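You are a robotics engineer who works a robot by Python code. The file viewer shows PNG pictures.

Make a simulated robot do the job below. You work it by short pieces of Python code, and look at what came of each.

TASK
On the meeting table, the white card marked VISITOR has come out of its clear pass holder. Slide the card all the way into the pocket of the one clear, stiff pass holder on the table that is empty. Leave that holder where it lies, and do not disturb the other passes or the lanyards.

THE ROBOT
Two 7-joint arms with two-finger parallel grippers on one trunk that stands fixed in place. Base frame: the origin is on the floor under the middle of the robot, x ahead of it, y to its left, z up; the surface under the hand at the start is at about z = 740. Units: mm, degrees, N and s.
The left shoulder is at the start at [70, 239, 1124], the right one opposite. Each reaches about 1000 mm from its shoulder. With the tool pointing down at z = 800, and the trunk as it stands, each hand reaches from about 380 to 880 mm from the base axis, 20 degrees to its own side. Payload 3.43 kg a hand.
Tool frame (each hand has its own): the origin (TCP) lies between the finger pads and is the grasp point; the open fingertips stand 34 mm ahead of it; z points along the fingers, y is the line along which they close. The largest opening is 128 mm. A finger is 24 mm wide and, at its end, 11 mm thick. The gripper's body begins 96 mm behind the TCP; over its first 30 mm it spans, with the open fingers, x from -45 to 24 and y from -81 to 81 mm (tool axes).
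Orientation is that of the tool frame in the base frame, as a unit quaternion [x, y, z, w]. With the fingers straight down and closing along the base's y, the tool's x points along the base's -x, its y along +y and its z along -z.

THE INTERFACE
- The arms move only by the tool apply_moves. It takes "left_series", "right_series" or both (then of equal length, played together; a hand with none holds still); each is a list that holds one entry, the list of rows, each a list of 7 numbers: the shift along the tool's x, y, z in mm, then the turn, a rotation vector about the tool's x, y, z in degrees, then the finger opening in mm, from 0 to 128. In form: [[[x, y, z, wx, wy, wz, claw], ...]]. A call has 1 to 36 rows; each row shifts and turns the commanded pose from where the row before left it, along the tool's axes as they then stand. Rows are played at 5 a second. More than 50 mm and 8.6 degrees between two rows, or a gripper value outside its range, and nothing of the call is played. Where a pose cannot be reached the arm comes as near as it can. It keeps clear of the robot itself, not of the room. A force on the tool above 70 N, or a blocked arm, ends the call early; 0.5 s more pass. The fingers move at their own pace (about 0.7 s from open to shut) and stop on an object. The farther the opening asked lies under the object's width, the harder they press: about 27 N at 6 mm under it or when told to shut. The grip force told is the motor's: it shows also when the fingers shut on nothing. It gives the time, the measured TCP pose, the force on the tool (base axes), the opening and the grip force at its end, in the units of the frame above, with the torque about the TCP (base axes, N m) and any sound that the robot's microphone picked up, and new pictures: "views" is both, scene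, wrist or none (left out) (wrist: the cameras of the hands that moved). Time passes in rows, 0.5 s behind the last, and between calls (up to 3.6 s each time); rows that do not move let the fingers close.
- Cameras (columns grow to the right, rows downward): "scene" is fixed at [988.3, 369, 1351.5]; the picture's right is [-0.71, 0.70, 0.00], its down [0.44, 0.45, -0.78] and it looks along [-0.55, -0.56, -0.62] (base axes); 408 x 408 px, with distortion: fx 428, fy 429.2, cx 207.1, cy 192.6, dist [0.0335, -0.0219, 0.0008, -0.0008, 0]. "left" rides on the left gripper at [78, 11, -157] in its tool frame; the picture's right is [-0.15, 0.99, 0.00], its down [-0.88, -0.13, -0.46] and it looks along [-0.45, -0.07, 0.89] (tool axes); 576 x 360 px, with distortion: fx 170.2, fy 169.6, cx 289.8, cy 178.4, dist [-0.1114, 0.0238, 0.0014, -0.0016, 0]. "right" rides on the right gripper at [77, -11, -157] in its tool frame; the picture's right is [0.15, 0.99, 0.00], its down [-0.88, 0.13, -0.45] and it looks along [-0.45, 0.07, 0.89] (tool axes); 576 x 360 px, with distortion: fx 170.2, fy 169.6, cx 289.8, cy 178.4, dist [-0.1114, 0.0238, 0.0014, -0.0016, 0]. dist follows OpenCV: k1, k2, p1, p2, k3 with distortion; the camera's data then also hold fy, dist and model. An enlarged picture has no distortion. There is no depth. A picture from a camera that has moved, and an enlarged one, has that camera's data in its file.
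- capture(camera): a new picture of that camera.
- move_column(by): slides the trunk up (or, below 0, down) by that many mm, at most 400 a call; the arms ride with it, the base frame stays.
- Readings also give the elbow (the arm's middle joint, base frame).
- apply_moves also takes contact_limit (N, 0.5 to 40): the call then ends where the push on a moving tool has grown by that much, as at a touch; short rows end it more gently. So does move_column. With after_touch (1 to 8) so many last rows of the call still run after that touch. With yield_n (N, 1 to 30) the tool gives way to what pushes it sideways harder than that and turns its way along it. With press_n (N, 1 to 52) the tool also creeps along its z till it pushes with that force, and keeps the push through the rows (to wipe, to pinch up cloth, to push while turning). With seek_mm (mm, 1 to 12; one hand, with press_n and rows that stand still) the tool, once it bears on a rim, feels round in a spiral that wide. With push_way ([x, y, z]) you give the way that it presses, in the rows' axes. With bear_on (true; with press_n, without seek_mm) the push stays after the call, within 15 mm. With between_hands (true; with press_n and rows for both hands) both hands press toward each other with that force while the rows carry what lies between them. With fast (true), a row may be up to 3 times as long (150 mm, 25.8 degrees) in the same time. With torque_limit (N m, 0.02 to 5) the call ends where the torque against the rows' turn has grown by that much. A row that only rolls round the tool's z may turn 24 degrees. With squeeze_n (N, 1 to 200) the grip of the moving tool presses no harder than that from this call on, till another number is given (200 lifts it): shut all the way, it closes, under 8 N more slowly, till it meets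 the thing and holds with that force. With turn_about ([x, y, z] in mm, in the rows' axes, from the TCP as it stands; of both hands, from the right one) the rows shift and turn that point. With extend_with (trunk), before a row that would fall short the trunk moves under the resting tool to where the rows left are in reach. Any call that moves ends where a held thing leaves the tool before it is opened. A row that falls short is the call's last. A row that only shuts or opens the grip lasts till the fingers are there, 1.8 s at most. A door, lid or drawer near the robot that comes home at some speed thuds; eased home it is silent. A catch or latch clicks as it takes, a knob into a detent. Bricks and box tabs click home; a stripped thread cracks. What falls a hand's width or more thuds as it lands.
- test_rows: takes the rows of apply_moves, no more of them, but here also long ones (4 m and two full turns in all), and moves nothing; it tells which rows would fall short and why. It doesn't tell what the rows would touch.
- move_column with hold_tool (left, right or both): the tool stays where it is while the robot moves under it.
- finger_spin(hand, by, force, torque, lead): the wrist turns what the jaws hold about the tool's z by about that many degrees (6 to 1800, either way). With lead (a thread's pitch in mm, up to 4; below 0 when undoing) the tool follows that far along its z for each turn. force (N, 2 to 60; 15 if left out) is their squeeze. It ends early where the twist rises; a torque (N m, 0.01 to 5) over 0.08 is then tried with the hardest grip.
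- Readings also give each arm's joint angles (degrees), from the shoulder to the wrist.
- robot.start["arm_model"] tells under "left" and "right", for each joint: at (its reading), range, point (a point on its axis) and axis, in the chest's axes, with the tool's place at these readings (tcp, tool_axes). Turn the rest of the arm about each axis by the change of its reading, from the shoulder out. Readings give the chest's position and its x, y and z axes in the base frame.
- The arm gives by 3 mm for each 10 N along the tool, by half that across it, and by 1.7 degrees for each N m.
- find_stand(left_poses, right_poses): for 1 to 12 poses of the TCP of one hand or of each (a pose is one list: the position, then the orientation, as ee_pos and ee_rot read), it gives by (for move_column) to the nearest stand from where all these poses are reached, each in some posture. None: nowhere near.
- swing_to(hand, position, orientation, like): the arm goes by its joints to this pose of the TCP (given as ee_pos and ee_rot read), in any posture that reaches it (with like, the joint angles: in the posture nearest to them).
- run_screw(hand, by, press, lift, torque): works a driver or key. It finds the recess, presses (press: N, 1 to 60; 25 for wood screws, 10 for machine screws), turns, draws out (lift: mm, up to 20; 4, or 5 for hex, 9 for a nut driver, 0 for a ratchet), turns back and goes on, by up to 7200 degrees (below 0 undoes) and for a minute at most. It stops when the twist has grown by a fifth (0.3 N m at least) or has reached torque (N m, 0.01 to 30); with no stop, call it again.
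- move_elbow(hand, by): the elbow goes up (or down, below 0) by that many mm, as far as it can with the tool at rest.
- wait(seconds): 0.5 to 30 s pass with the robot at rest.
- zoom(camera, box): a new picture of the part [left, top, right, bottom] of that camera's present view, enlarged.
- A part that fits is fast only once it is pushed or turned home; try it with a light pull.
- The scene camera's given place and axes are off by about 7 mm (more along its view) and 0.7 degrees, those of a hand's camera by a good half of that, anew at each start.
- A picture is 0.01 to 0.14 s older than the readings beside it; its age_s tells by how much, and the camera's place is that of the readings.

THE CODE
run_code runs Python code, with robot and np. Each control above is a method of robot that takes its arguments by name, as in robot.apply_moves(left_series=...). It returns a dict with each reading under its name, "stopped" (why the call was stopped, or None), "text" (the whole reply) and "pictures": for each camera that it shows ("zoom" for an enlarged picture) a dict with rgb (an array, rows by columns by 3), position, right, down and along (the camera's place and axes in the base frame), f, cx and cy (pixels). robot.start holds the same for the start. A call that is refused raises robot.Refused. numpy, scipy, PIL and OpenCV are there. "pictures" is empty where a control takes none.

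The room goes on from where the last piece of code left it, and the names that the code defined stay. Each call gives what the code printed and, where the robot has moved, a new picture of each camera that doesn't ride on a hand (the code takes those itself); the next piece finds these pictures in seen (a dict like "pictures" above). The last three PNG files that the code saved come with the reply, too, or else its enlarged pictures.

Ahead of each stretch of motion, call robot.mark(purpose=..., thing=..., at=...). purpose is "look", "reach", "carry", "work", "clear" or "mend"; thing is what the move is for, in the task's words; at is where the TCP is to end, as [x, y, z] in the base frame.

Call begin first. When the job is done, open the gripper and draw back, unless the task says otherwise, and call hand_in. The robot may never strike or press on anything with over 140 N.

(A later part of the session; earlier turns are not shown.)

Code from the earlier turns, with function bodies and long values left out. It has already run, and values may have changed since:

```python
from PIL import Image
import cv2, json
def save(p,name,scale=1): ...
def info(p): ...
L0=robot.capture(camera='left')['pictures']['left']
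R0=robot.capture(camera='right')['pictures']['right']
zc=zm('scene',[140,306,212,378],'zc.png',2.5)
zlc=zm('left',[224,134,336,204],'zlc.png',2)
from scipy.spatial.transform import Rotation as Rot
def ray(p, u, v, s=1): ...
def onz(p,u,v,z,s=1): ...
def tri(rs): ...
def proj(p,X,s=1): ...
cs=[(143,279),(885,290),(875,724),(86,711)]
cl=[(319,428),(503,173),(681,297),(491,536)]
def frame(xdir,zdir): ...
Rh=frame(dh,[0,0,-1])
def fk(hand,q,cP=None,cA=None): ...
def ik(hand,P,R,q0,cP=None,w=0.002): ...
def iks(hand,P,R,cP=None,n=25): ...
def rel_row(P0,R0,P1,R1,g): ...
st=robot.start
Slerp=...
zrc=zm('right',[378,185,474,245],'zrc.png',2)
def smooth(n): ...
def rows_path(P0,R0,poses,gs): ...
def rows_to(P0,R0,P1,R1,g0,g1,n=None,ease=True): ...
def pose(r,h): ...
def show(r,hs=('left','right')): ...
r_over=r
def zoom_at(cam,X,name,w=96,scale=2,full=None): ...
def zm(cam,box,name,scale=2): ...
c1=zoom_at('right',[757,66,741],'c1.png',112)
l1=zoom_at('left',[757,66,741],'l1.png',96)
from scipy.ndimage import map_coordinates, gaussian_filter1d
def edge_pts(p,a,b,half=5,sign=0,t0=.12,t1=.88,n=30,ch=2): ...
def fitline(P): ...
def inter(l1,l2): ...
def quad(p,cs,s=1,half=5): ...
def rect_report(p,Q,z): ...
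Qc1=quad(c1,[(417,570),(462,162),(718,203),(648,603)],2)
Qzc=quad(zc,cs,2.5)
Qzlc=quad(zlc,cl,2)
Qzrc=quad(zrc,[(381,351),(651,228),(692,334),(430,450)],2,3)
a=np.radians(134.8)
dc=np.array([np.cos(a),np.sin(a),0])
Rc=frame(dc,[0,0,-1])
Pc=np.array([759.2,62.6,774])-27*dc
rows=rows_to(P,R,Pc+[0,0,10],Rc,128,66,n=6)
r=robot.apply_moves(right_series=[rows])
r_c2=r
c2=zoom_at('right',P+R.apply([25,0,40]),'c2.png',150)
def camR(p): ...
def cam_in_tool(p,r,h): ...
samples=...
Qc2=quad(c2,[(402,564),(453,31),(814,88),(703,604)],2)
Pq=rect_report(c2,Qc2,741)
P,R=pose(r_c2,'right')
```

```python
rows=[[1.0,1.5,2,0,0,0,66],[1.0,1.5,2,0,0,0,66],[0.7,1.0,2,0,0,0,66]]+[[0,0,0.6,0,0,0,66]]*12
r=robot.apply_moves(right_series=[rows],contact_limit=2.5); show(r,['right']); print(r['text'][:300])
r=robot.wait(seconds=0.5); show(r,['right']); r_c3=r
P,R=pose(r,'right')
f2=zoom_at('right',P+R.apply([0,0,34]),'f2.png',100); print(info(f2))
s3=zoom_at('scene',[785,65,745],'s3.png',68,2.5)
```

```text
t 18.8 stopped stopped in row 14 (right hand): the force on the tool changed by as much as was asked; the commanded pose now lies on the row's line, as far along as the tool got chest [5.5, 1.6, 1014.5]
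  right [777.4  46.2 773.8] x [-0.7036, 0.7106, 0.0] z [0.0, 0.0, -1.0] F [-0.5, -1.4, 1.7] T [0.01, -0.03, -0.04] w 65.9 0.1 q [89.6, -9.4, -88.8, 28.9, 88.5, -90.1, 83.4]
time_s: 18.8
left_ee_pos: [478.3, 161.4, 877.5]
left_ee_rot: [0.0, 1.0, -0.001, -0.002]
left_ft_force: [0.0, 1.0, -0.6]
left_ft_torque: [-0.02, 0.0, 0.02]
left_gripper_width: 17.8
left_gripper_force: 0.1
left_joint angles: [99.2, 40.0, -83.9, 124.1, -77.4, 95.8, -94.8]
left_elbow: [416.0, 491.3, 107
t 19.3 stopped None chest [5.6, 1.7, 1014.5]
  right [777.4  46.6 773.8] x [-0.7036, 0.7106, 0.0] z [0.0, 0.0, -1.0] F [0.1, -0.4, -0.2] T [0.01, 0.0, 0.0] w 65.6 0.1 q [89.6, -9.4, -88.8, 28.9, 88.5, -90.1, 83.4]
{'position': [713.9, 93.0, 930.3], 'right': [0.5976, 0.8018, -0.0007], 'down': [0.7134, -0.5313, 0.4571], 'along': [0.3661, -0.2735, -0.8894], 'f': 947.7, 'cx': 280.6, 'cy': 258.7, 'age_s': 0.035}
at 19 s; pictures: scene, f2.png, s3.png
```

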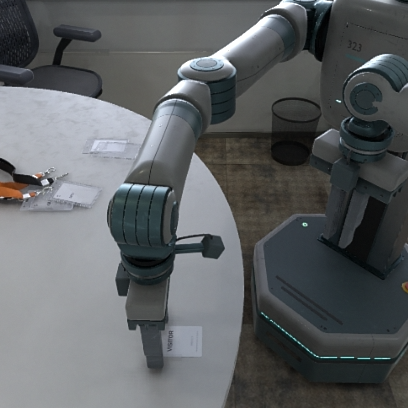

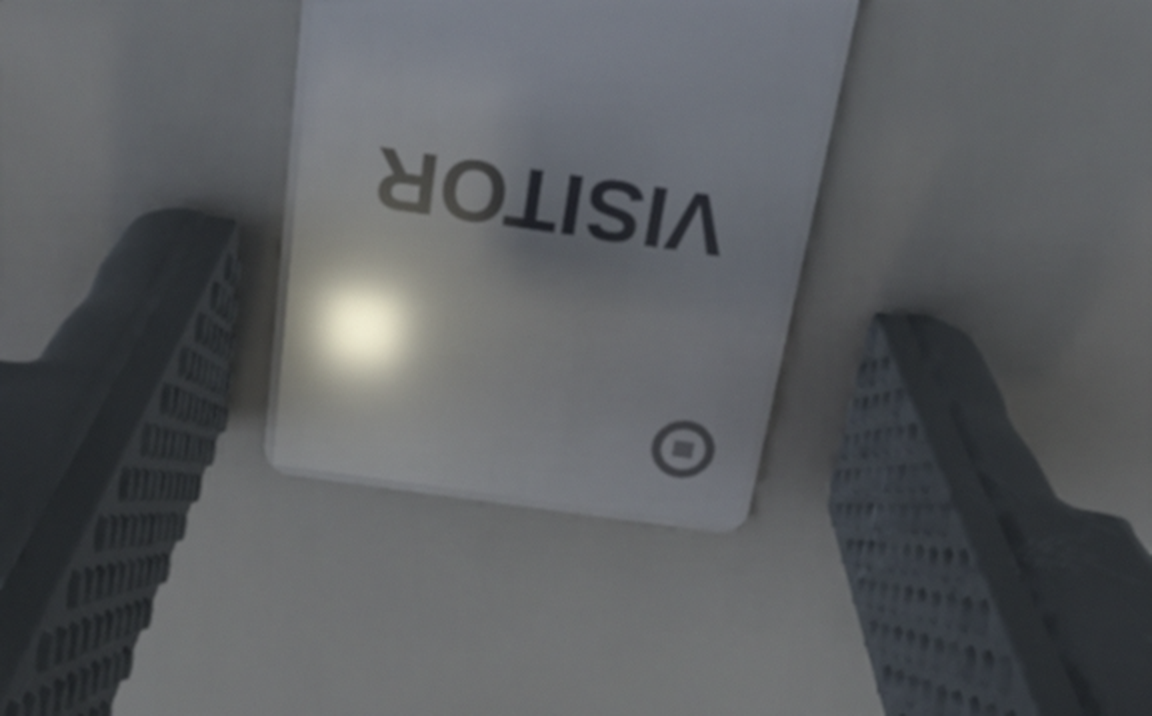

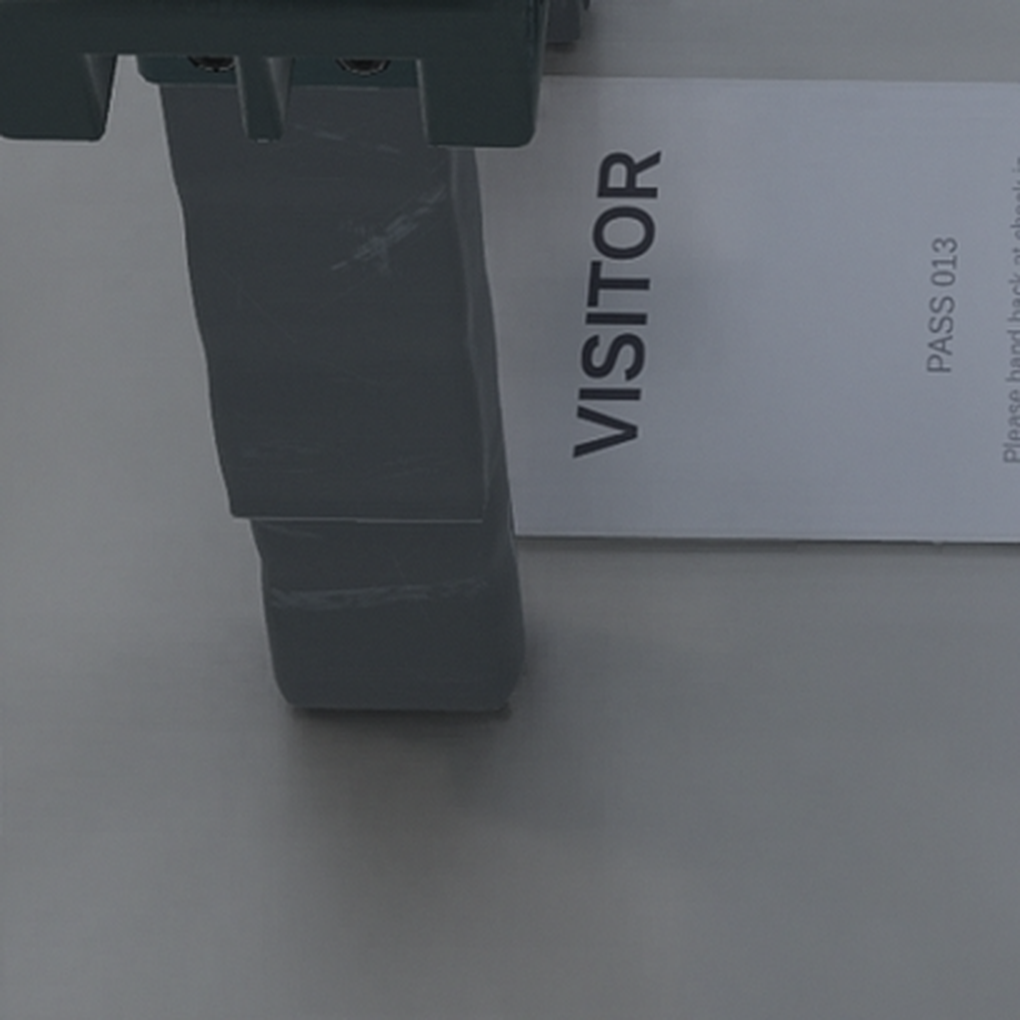

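```python
r=robot.apply_moves(right_series=[[[0,0,0,0,0,0,66]]*5],press_n=4); show(r,['right'])
P,R=pose(r,'right'); F=R.inv().apply(r['right_ft_force']);T=R.inv().apply(r['right_ft_torque'])
def cop(F,T,z=34):
    # contact point in tool frame on plane z
    T=np.array(T)*1000; return np.array([(z*F[0]-T[1])/F[2],(T[0]+z*F[1])/F[2]])
print(F,T*1000,cop(F,T)); print(r['text'][-400:])
```

```text
t 20.5 stopped None chest [5.0, 1.8, 1014.6]
  right [777.1  46.3 773.8] x [-0.7068, 0.7075, 0.0] z [0.0, 0.0, -1.0] F [-1.3, 1.7, 5.3] T [-0.13, 0.09, -0.05] w 65.6 0.0 q [89.6, -9.4, -88.7, 28.9, 88.5, -90.1, 83.3]
[ 2.12  0.28 -5.3 ] [155.55 -28.36  50.  ] [-18.96 -31.16]
ue: [-0.13, 0.09, -0.05]
right_gripper_width: 65.6
right_gripper_force: 0.0
right_joint angles: [89.6, -9.4, -88.7, 28.9, 88.5, -90.1, 83.3]
right_elbow: [486.0, -135.7, 1012.8]
right joints allow a turn about the tool's z of: [90.0, -250.0]
trunk travel left (down, up): [-495.0, 445.0]
chest position: [5.0, 1.8, 1014.6]
chest axes: [[1.0, 0.0, -0.0042], [0.0, 1.0, -0.0014], [0.0042, 0.0014, 1.0]]
at 21 s; pictures: scene
```

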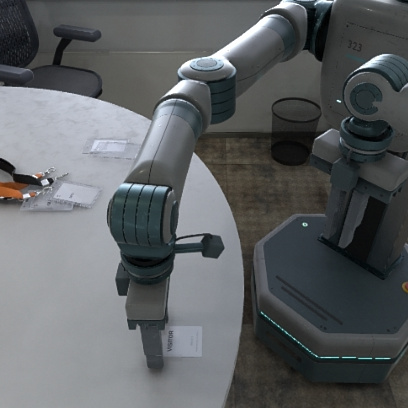

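```python
def ft(r,h='right',z=34):
    P,R=pose(r,h); F=R.inv().apply(r[h+'_ft_force']);T=R.inv().apply(r[h+'_ft_torque'])
    print('   toolF',F,'T',T*1000,'cop',cop(F,T,z) if abs(F[2])>0.5 else None)
print(fk('right',r['right_joint angles'],np.array(r['chest position']),np.array(r['chest axes']))[1].round(4).T.tolist())
r=robot.apply_moves(right_series=[[[0,0,0,0.1,-0.05,0,66]]*2+[[0,0,0,0,0,0,66]]*5],press_n=4,turn_about=[0,0,34]); show(r,['right']); ft(r)
print(info(robot.capture(camera='right')['pictures']['right']))
```

```text
[[-0.7072, 0.7071, -0.0041], [0.7071, 0.7071, 0.002], [0.0043, -0.0015, -1.0]]
t 22.2 stopped None chest [5.0, 1.7, 1014.5]
  right [775.7  46.2 775.2] x [-0.7068, 0.7075, 0.0] z [0.0, 0.0, -1.0] F [-2.0, 0.0, 3.0] T [0.09, -0.03, 0.04] w 65.3 0.1 q [89.6, -9.3, -88.6, 29.1, 88.5, -90.1, 83.4]
   toolF [ 1.41 -1.41 -3.  ] T [-84.83  42.47 -40.  ] cop [-1.86 44.31]
{'position': [714.0, 91.8, 931.7], 'right': [0.5975, 0.8019, 0.0014], 'down': [0.7139, -0.5327, 0.4545], 'along': [0.3651, -0.2706, -0.8908], 'f': 170.2, 'cx': 289.8, 'cy': 178.4, 'fy': 169.6, 'dist': [-0.1114, 0.0238, 0.0014, -0.0016, 0.0], 'model': 'radial', 'age_s': 0.015}
at 22 s; pictures: scene
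```

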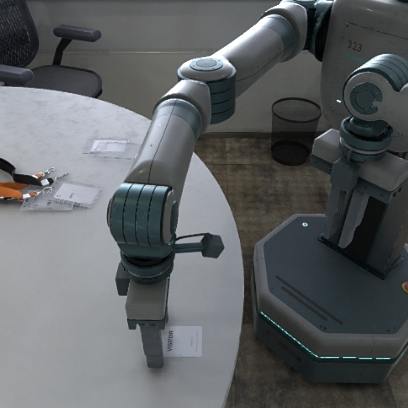

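```python
r=robot.apply_moves(right_series=[[[0,0,0,-0.08,0,0,60]]+[[0,0,0,0,0,0,0]]*6],press_n=3,squeeze_n=7); show(r,['right']); ft(r)
r_g=r
P,R=pose(r,'right')
BOXC=[212,104,362,198]
g1=zm('right',BOXC,'g1.png')
g1f=zoom_at('right',P+R.apply([0,0,34]),'g1f.png',96)
s4=zoom_at('scene',[765,60,745],'s4.png',72,2.5)
```

```text
t 24.8 stopped None chest [5.2, 1.6, 1014.5]
  right [776.2  46.4 775.2] x [-0.7049, 0.7093, 0.0] z [0.0, 0.0, -1.0] F [-1.0, -2.2, 3.4] T [0.03, -0.03, -0.01] w 53.5 6.7 q [89.6, -9.4, -88.5, 28.7, 88.3, -90.1, 83.3]
   toolF [-0.86 -2.26 -3.4 ] T [-42.43   0.13  10.  ] cop [ 8.59 35.08]
at 25 s; pictures: scene, g1.png, g1f.png, s4.png
```

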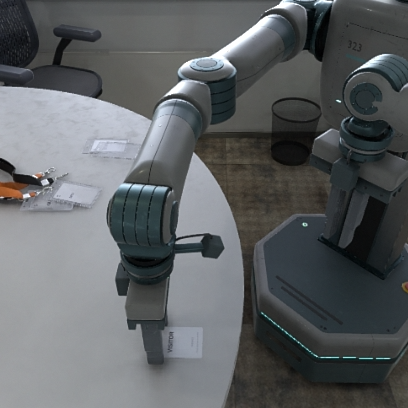

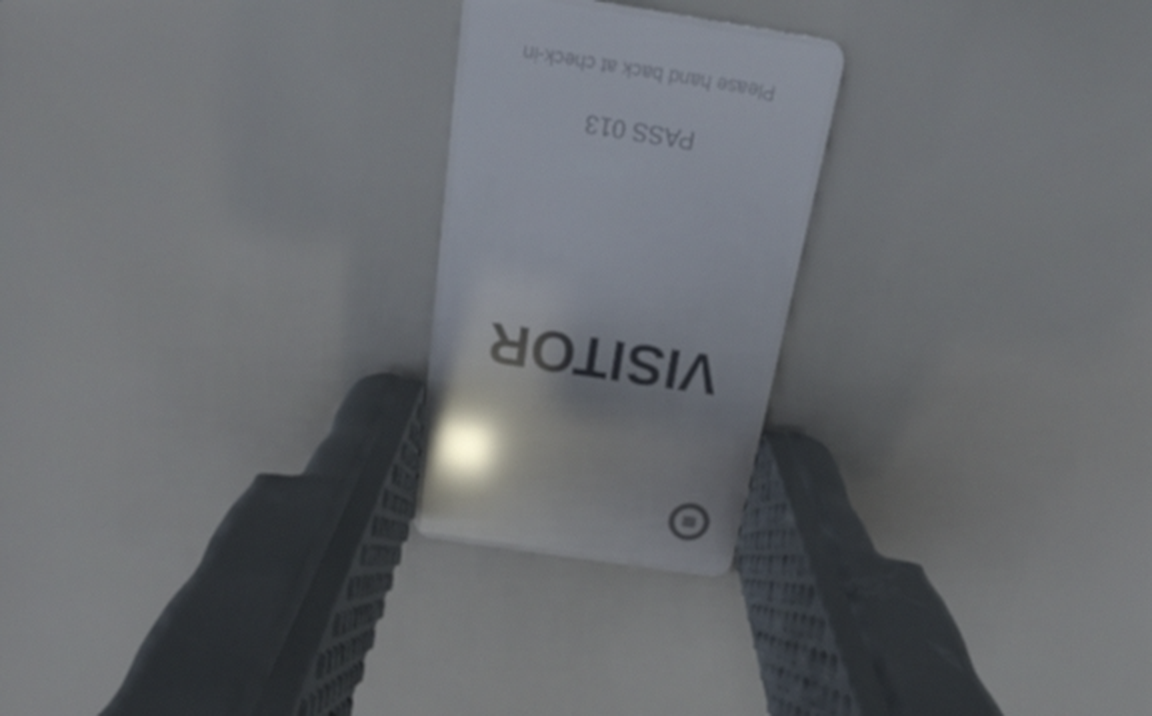

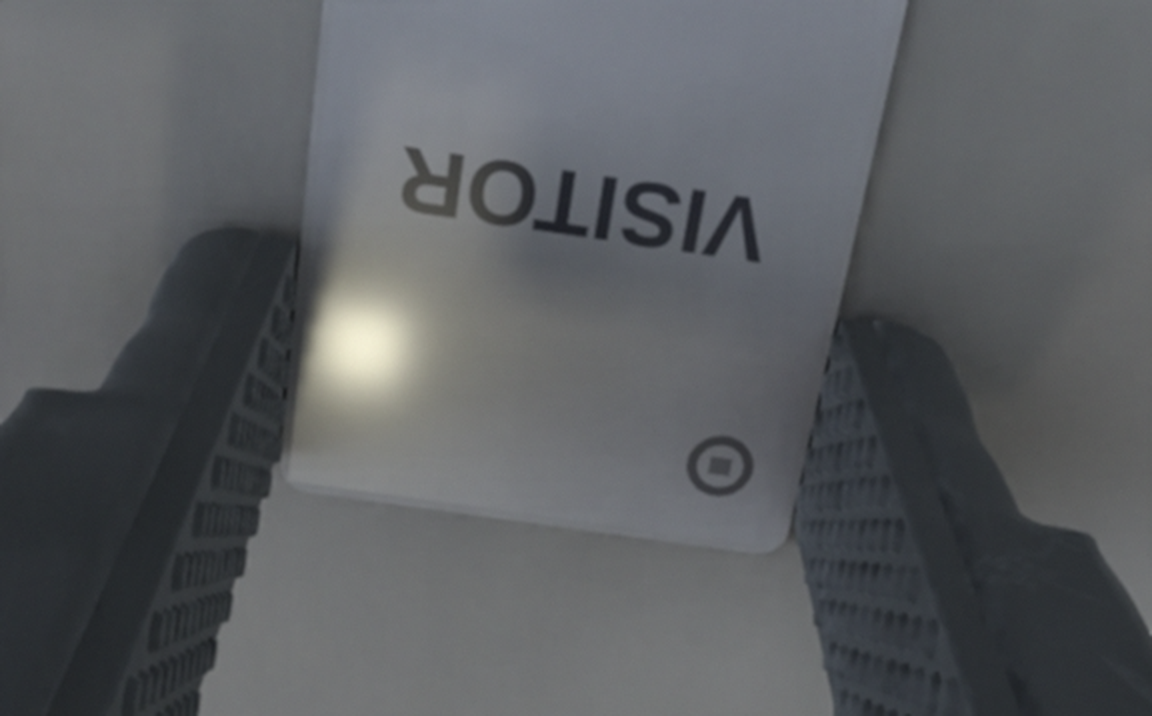

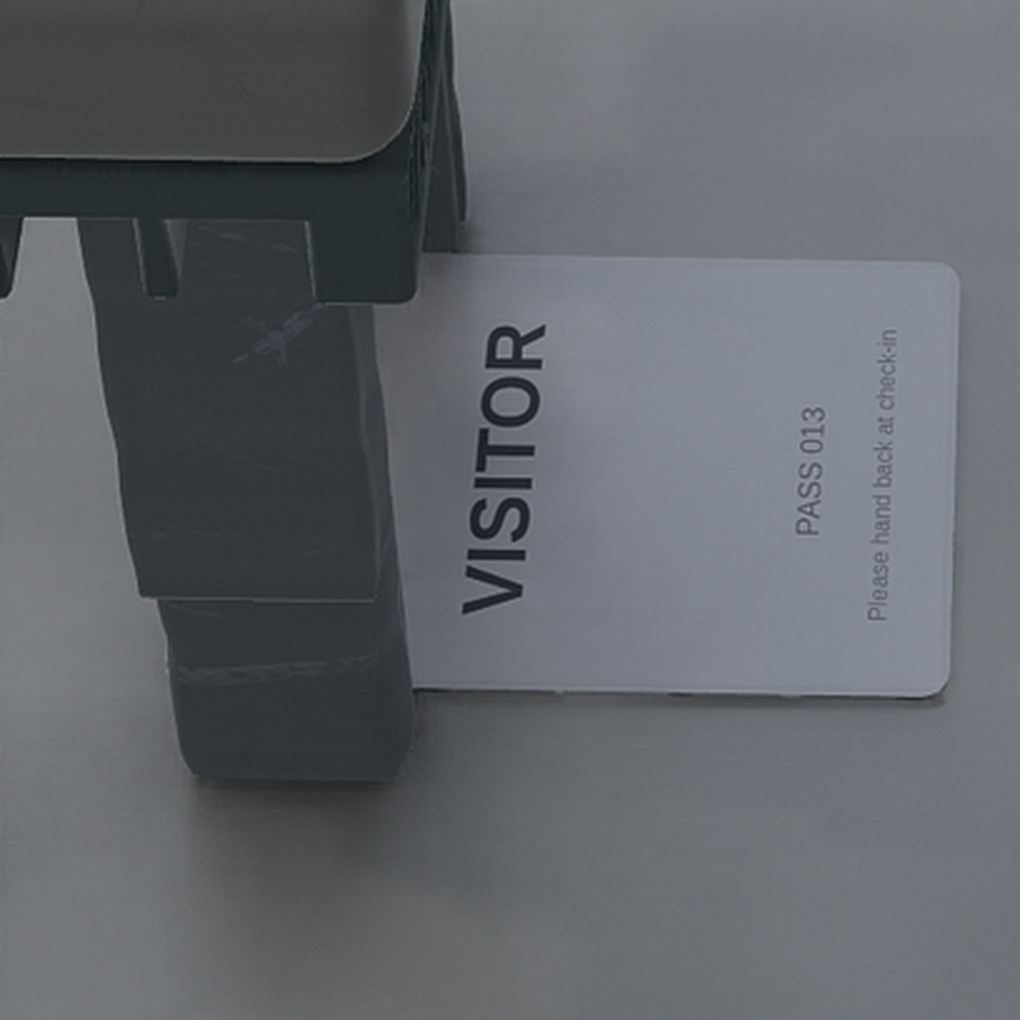

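```python
BOXC=[212,94,372,194]
g0=zm('right',BOXC,'g0.png')
P,R=pose(r_g,'right')
robot.mark(purpose='carry',thing='VISITOR card',at=[588,-548,790])
offs=[[0,0,1],[0,0,2.5],[0,0,5],[0,0,9],[-1,-1,14],[-3,-4,20],[-7,-10,25],[-11,-16,28]]
r=robot.apply_moves(right_series=[rows_path(P,R,[(P+o,R) for o in offs],[0]*len(offs))]); show(r,['right']); r_lift=r
g2=zm('right',BOXC,'g2.png')
```

```text
t 26.9 stopped None chest [5.6, 1.5, 1014.5]
  right [764.5  28.4 801. ] x [-0.7068, 0.7075, 0.0] z [0.0, 0.0, -1.0] F [0.0, -0.6, -1.1] T [0.0, -0.01, 0.0] w 53.5 6.8 q [91.2, -3.3, -87.1, 40.9, 88.4, -92.6, 89.3]
at 27 s; pictures: scene, g0.png, g2.png
```

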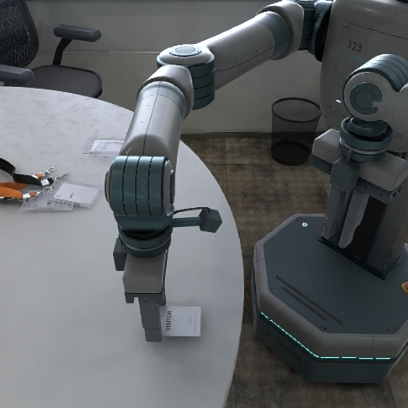

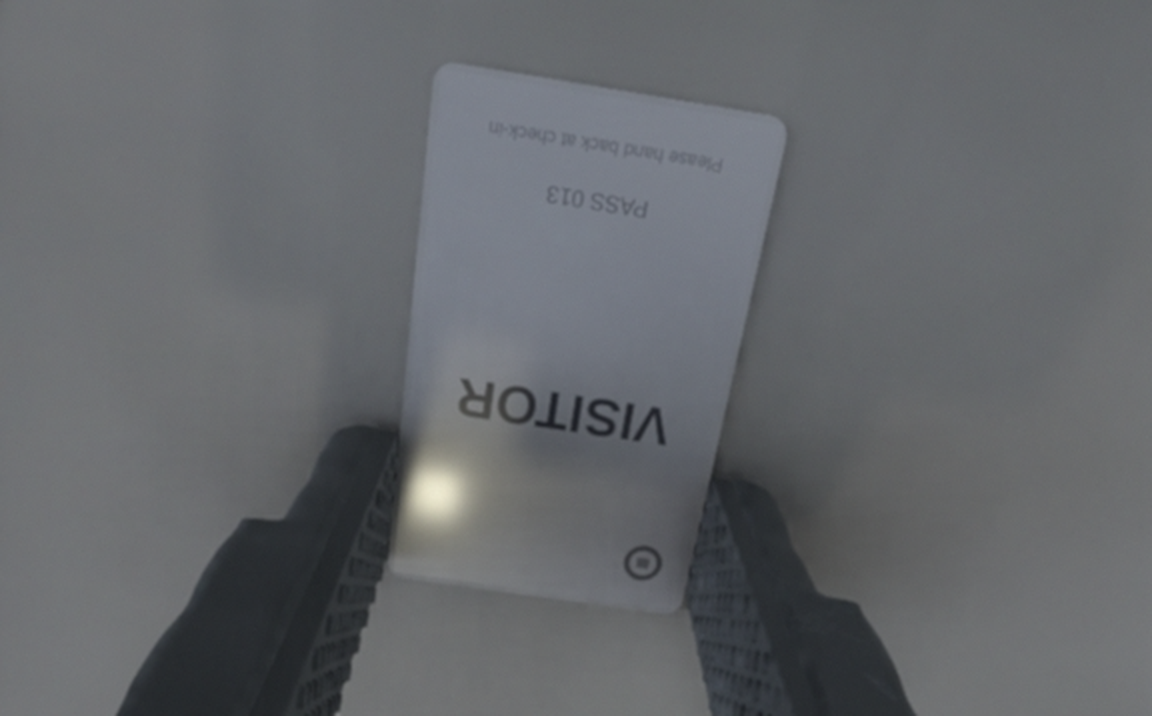

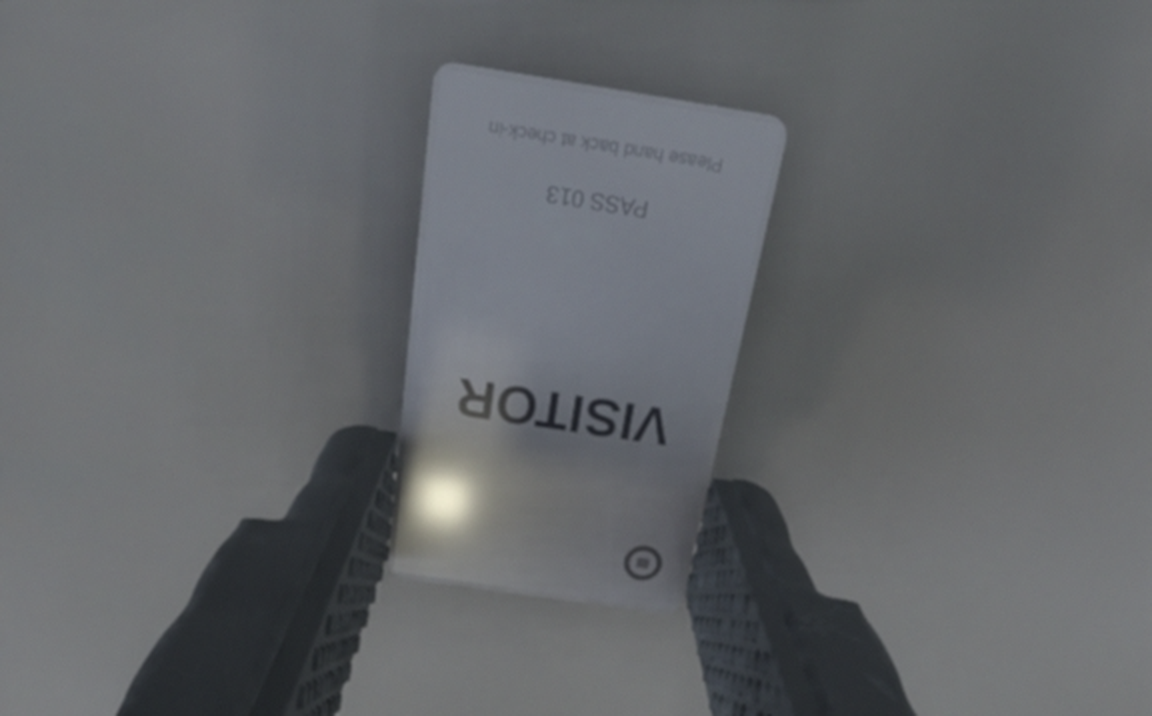

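```python
from scipy.interpolate import CubicSpline
P,R=pose(r_lift,'right'); Pl0,Rl0=pose(r_lift,'left')
W=np.array([P,[640,-150,810],[552,-320,812],[556,-460,810],[594,-551,797]])
u=np.r_[0,np.cumsum(np.linalg.norm(np.diff(W,axis=0),axis=1))]; sp=CubicSpline(u/u[-1],W,bc_type='natural')
n=30; s=smooth(n)[1:]; sl=Slerp([0,1],Rot.concatenate([R,Rh]))
rowsR=rows_path(P,R,[(sp(t),sl(min(t,1))) for t in s],[0]*n)
az,tl=-68,50
hdir=np.array([np.cos(np.radians(az)),np.sin(np.radians(az)),0]);t=np.radians(tl)
Rl=frame(-hdir,hdir*np.sin(t)+np.array([0,0,-1])*np.cos(t))
PLm=np.array([470,-300,835.])
rowsL=[[0,0,0,0,0,0,18]]*8+rows_to(Pl0,Rl0,PLm,Rl,18,18,n=22)
tr=robot.test_rows(left_series=[rowsL],right_series=[rowsR])['text']; print(tr)
if 'every row is in reach' in tr:
    robot.mark(purpose='carry',thing='VISITOR card',at=[594,-551,797])
    r=robot.apply_moves(left_series=[rowsL],right_series=[rowsR]); show(r); r_h1=r
    g3=zm('right',BOXC,'g3.png')
    h2=zoom_at('right',[512,-455,745],'h2.png',230)
    h2l=zoom_at('left',[512,-455,745],'h2l.png',96)
```

```text
every row is in reach
t 34.1 stopped None chest [2.8, -3.2, 1013.7]
  left [ 471.3 -302.8  835.1] x [-0.2398, 0.5949, -0.7672] z [0.2868, -0.7116, -0.6414] F [0.0, 0.3, 0.7] T [-0.02, 0.02, 0.0] w 17.8 0.1 q [85.7, -2.1, -90.4, 110.0, -133.6, 57.5, -124.5]
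  right [ 592.7 -548.1  797.5] x [-0.6213, 0.7836, -0.0035] z [0.0001, -0.0045, -1.0] F [-1.0, -0.7, -0.5] T [0.01, 0.03, -0.01] w 53.5 7.1 q [89.5, 68.1, -85.8, 87.3, 89.2, -93.6, 70.7]
at 34 s; pictures: scene, g3.png, h2.png, h2l.png
```

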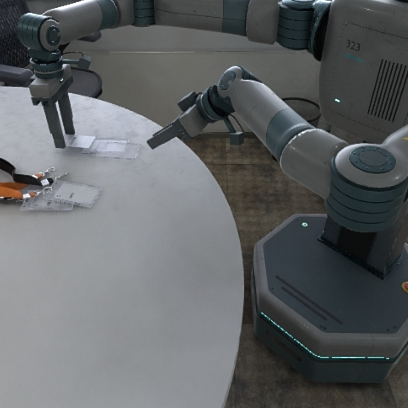

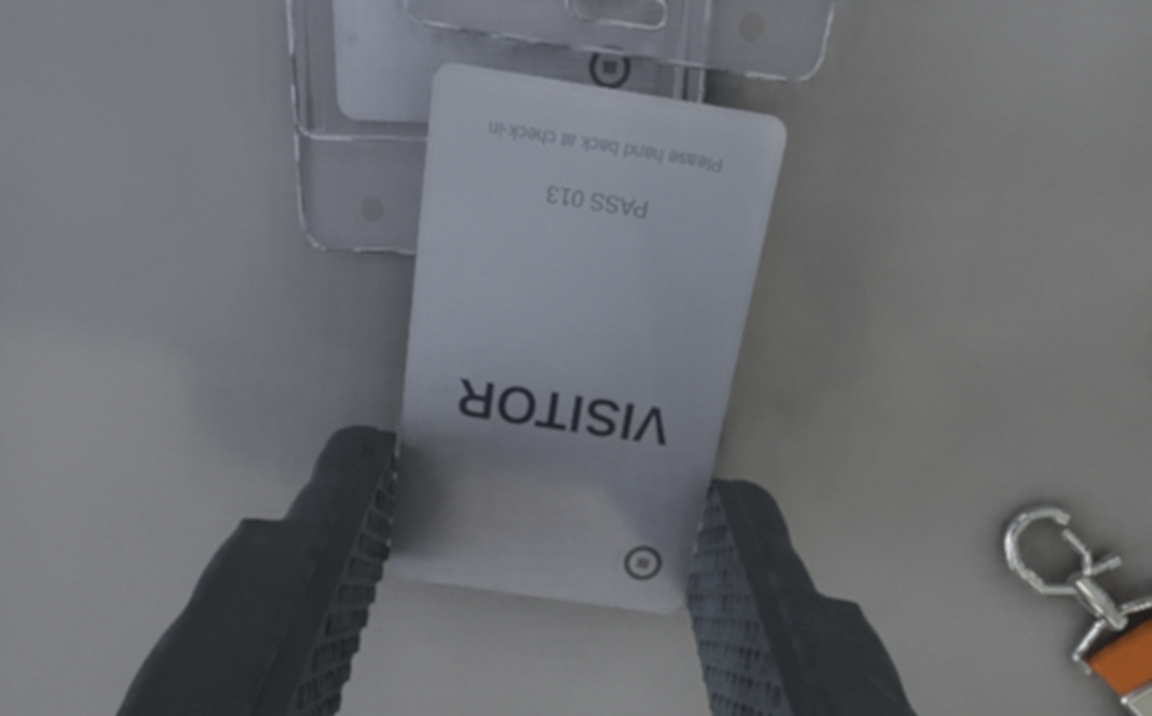

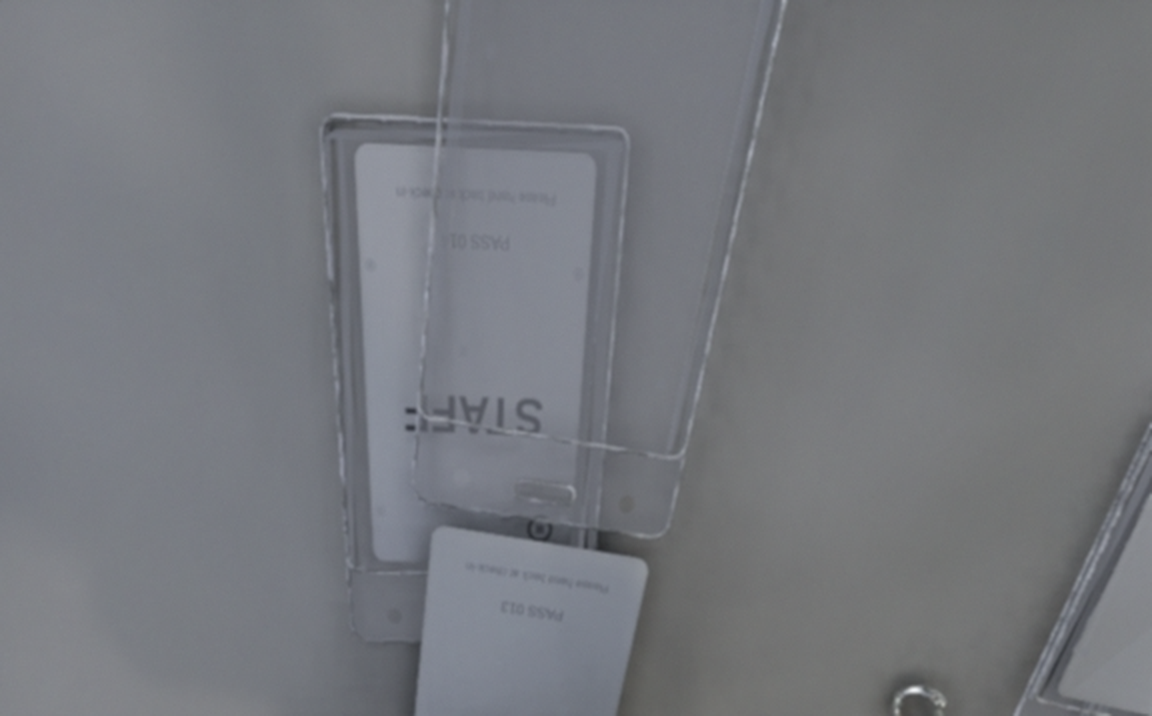

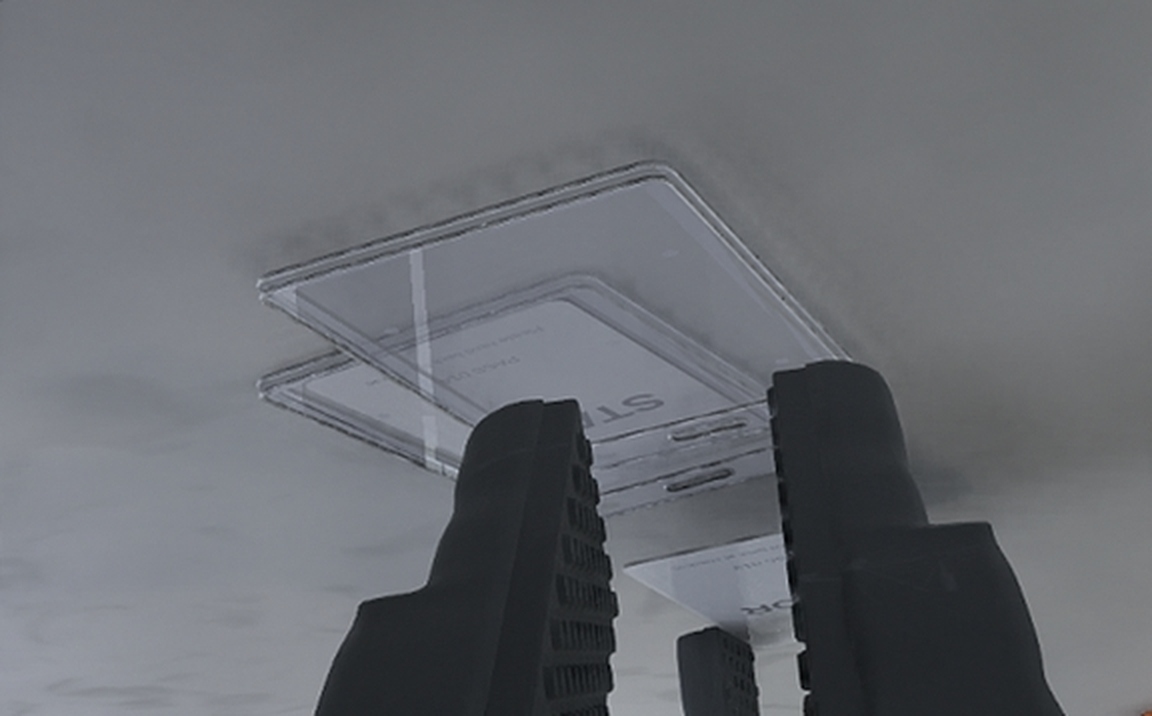

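```python
m1=zm('right',[250,60,346,120],'m1.png')
m2=zm('right',[250,0,366,72],'m2.png')
ms=zm('scene',[70,112,138,180],'ms.png',2.5)
print(info(m1),info(m2))
```

```text
{'position': [534.3, -494.9, 953.4], 'right': [0.6831, 0.7303, 0.0002], 'down': [0.6493, -0.6075, 0.4574], 'along': [0.3341, -0.3124, -0.8893], 'f': 893.1, 'cx': 239.8, 'cy': 670.3, 'age_s': 0.029} {'position': [534.3, -494.9, 953.4], 'right': [0.6831, 0.7303, 0.0002], 'down': [0.6493, -0.6075, 0.4574], 'along': [0.3341, -0.3124, -0.8893], 'f': 654.7, 'cx': 204.8, 'cy': 789.7, 'age_s': 0.029}
at 34 s; pictures: m1.png, m2.png, ms.png
```

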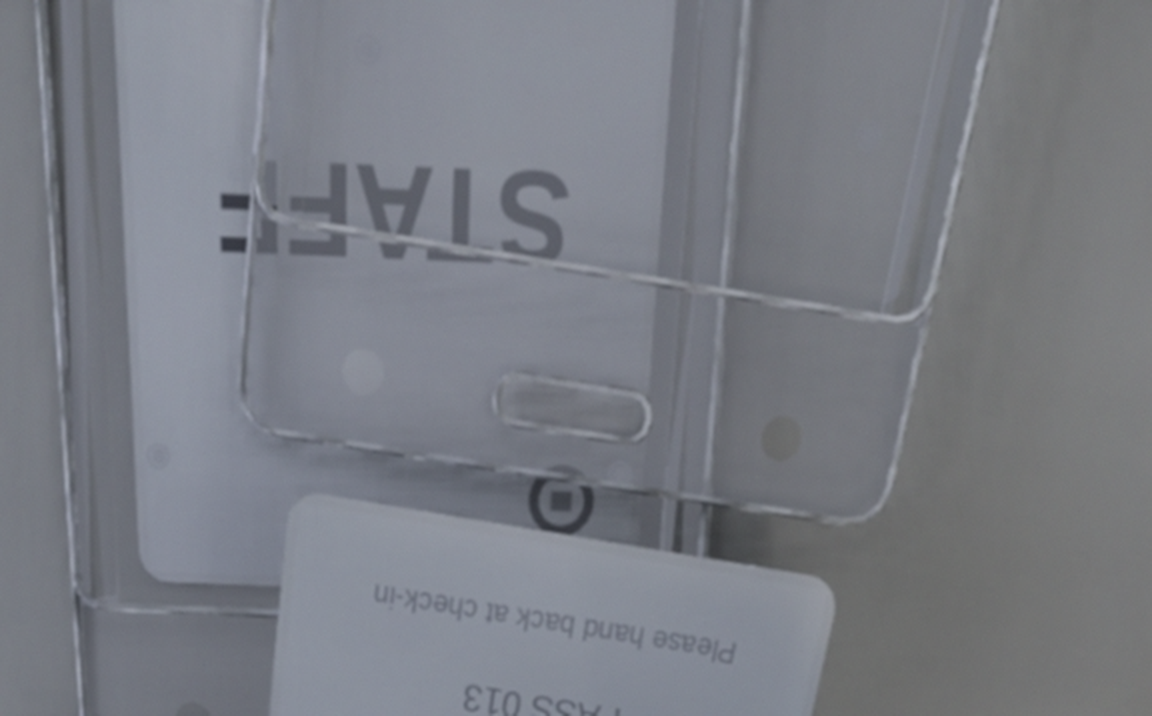

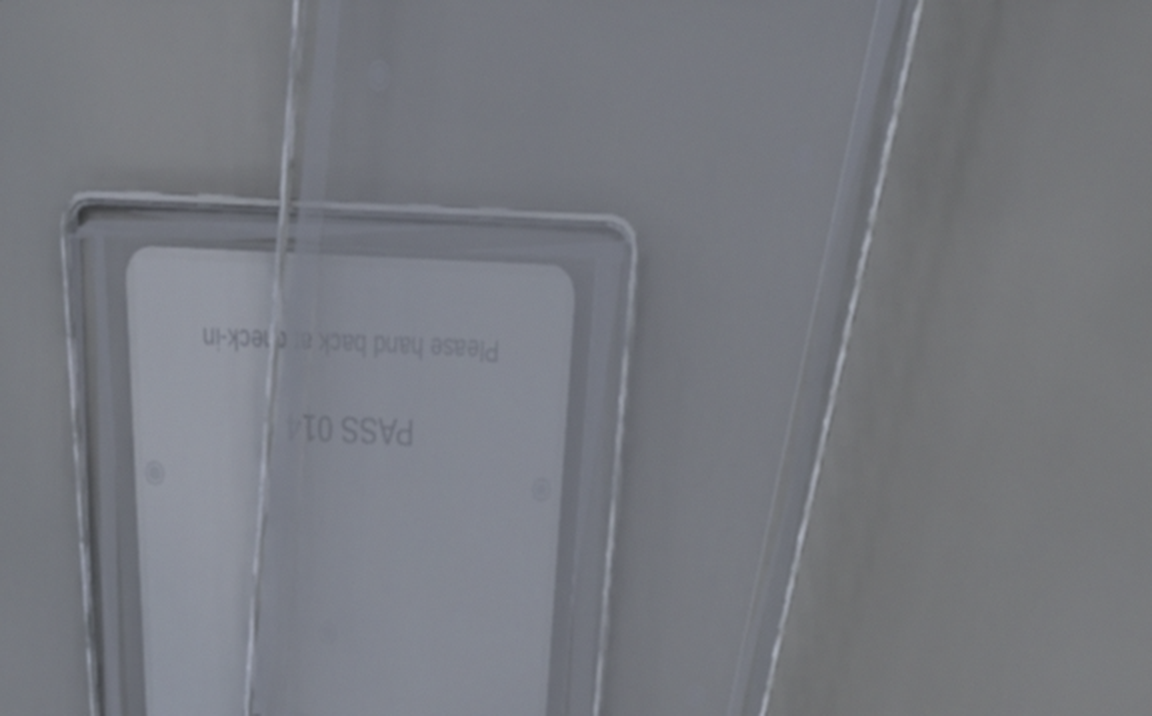

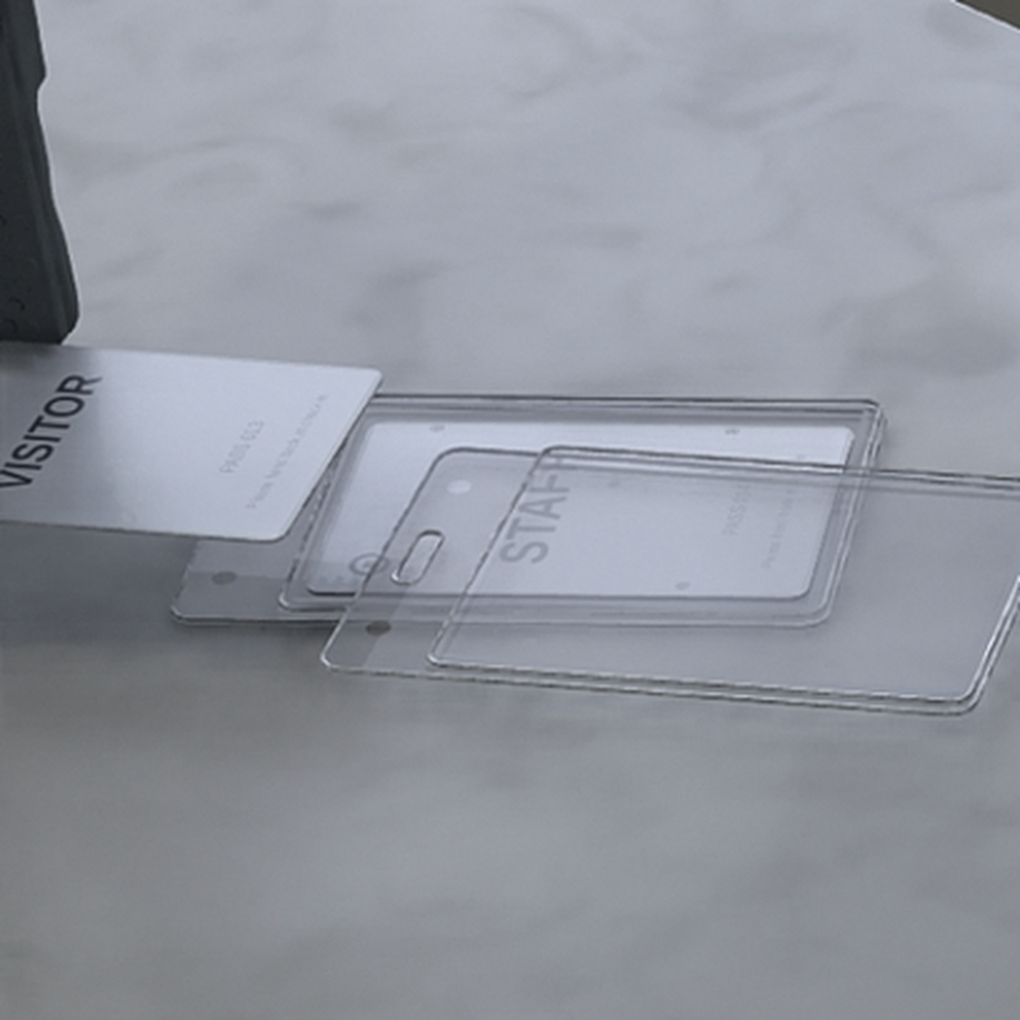

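```python
def crop(p,box,name,k=8,norm=True):
    im=np.asarray(p['rgb'])[box[1]:box[3],box[0]:box[2]].astype(float)
    if norm:
        lo,hi=np.percentile(im,[0.5,99.8]); im=np.clip((im-lo)/(hi-lo),0,1)*255
    Image.fromarray(im.astype(np.uint8)).resize((im.shape[1]*k,im.shape[0]*k),Image.BICUBIC).save(name)
def zavg(cam,box,n=4):
    ps=[robot.zoom(camera=cam,box=box)['pictures']['zoom'] for i in range(n)]
    p=dict(ps[0]); p['rgb']=np.mean([np.asarray(q['rgb'],float) for q in ps],0); return p
crop(h2l,[270,65,390,140],'k1.png',9)
crop(h2l,[115,120,235,215],'k2.png',9)
crop(ms,[55,205,205,285],'k3.png',8)
print(info(h2l))
```

```text
{'position': [418.9, -140.3, 876.0], 'right': [0.9525, 0.2824, 0.1137], 'down': [-0.0416, -0.2492, 0.9675], 'along': [0.3016, -0.9264, -0.2255], 'f': 989.6, 'cx': 334.5, 'cy': 331.0, 'age_s': 0.027}
at 34 s; pictures: k1.png, k2.png, k3.png
```

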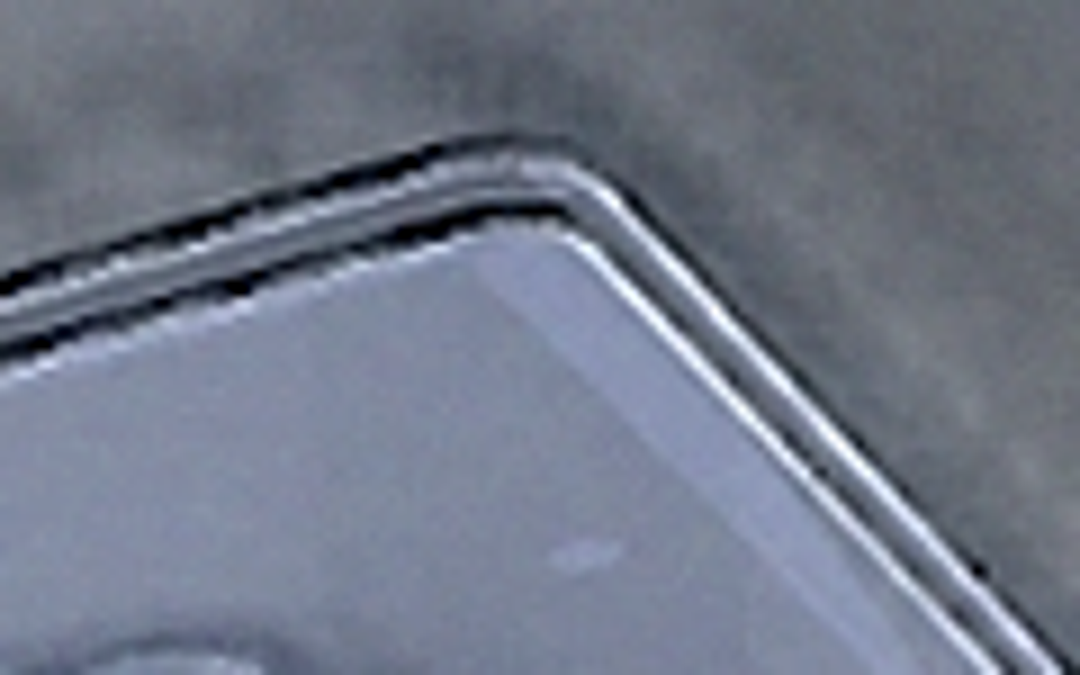

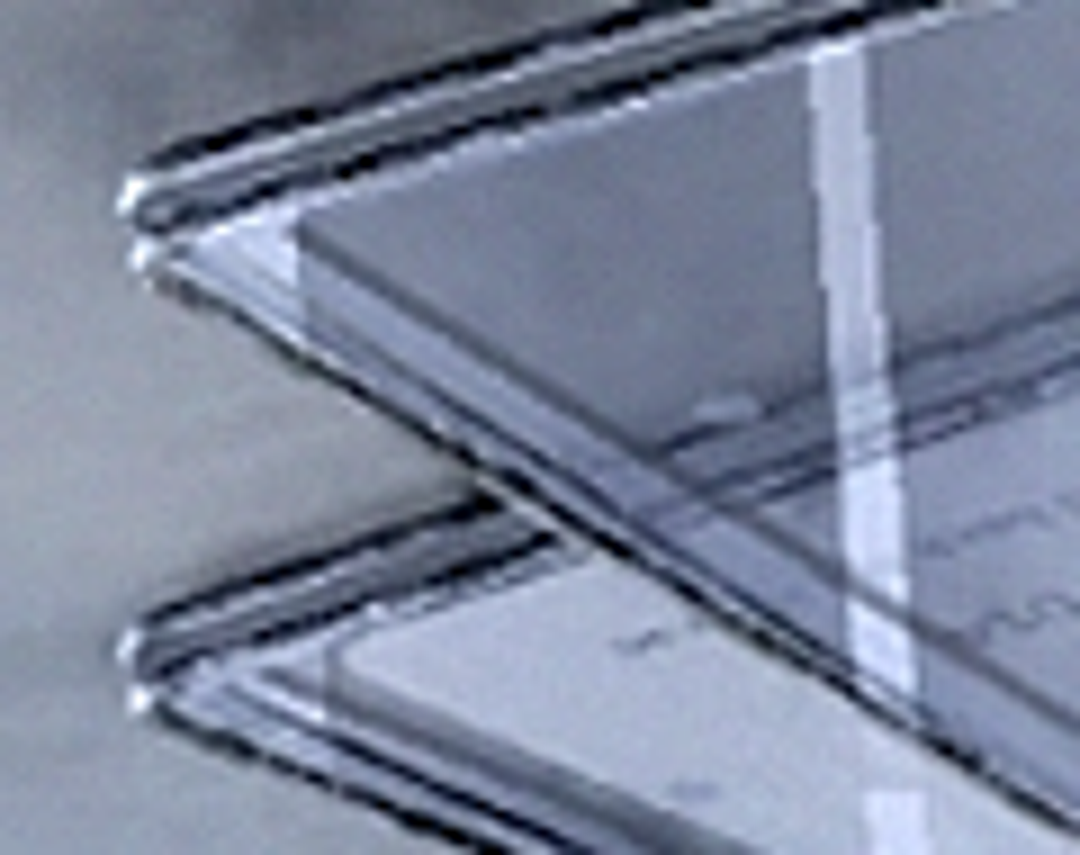

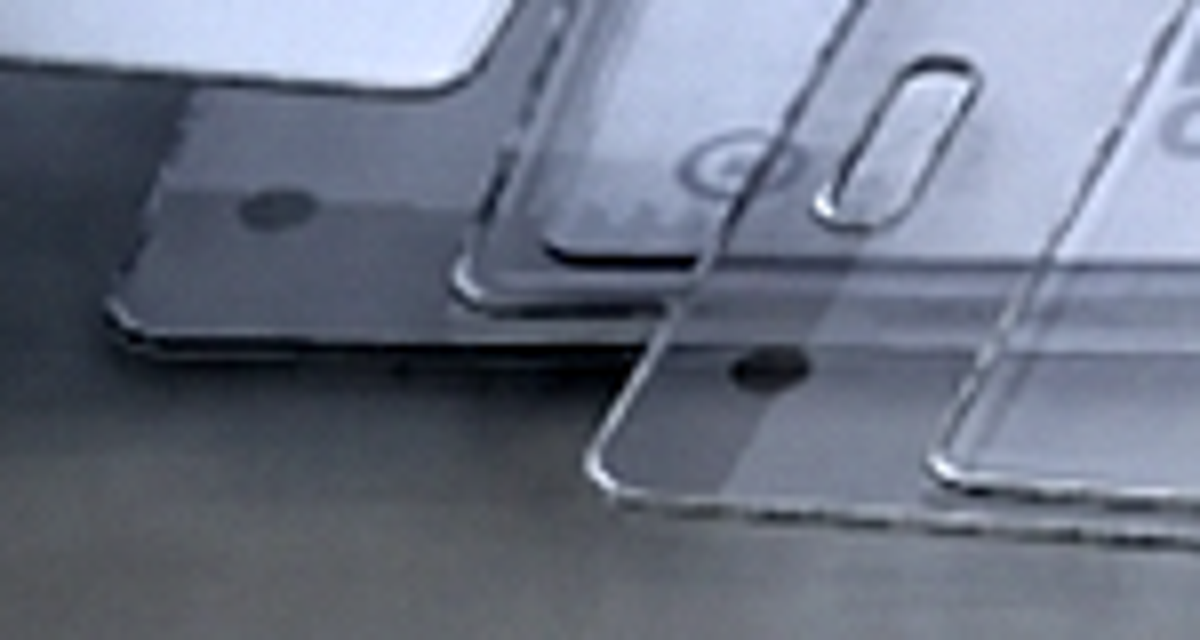

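```python
sc=zm('scene',[10,0,250,240],None)
sc2=zm('scene',[140,55,260,175],None)
def draw(p,segs,name,s=2.5,pts=()):
    im=np.array(Image.fromarray(np.clip(np.asarray(p['rgb']),0,255).astype(np.uint8)).resize((int(p['rgb'].shape[1]*s),int(p['rgb'].shape[0]*s)),Image.LANCZOS))
    for X,col in segs:
        uv=proj(p,np.array(X),s); cv2.polylines(im,[np.round(uv*16).astype(np.int32)],False,col,1,cv2.LINE_AA,4)
    for X,col in pts:
        for uv in proj(p,np.array(X),s): cv2.circle(im,tuple(int(v) for v in np.round(uv)),3,col,-1)
    Image.fromarray(im).save(name)
P,R=pose(r_h1,'right'); Pl_,Rl_=pose(r_h1,'left')
off=np.array([-7,-11,0])
def box3(x,y,z):
    return np.array([[x[0],y[0],z[0]],[x[1],y[0],z[0]],[x[1],y[1],z[0]],[x[0],y[1],z[0]],[x[0],y[0],z[0]],[x[0],y[0],z[1]],[x[1],y[0],z[1]],[x[1],y[0],z[0]],[x[1],y[0],z[1]],[x[1],y[1],z[1]],[x[1],y[1],z[0]],[x[1],y[1],z[1]],[x[0],y[1],z[1]],[x[0],y[1],z[0]],[x[0],y[1],z[1]],[x[0],y[0],z[1]]],float)
segs=[]
for PP,RR_,sg in ((P,R,-1),(Pl_,Rl_,1)):
    segs+=[(PP+off+RR_.apply(box3((-45,24),(-81,81),(-96,-126))),(255,0,0)),(PP+off+RR_.apply(box3((65,105),(11*sg-20,11*sg+20),(-150,-195))),(0,255,0)),(PP+off+RR_.apply([[0,0,34],[0,0,-236]]),(255,255,0))]
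draw(sc,segs,'sc.png'); draw(sc2,segs,'sc2.png')
```

```text
at 34 s; pictures: sc.png, sc2.png
```

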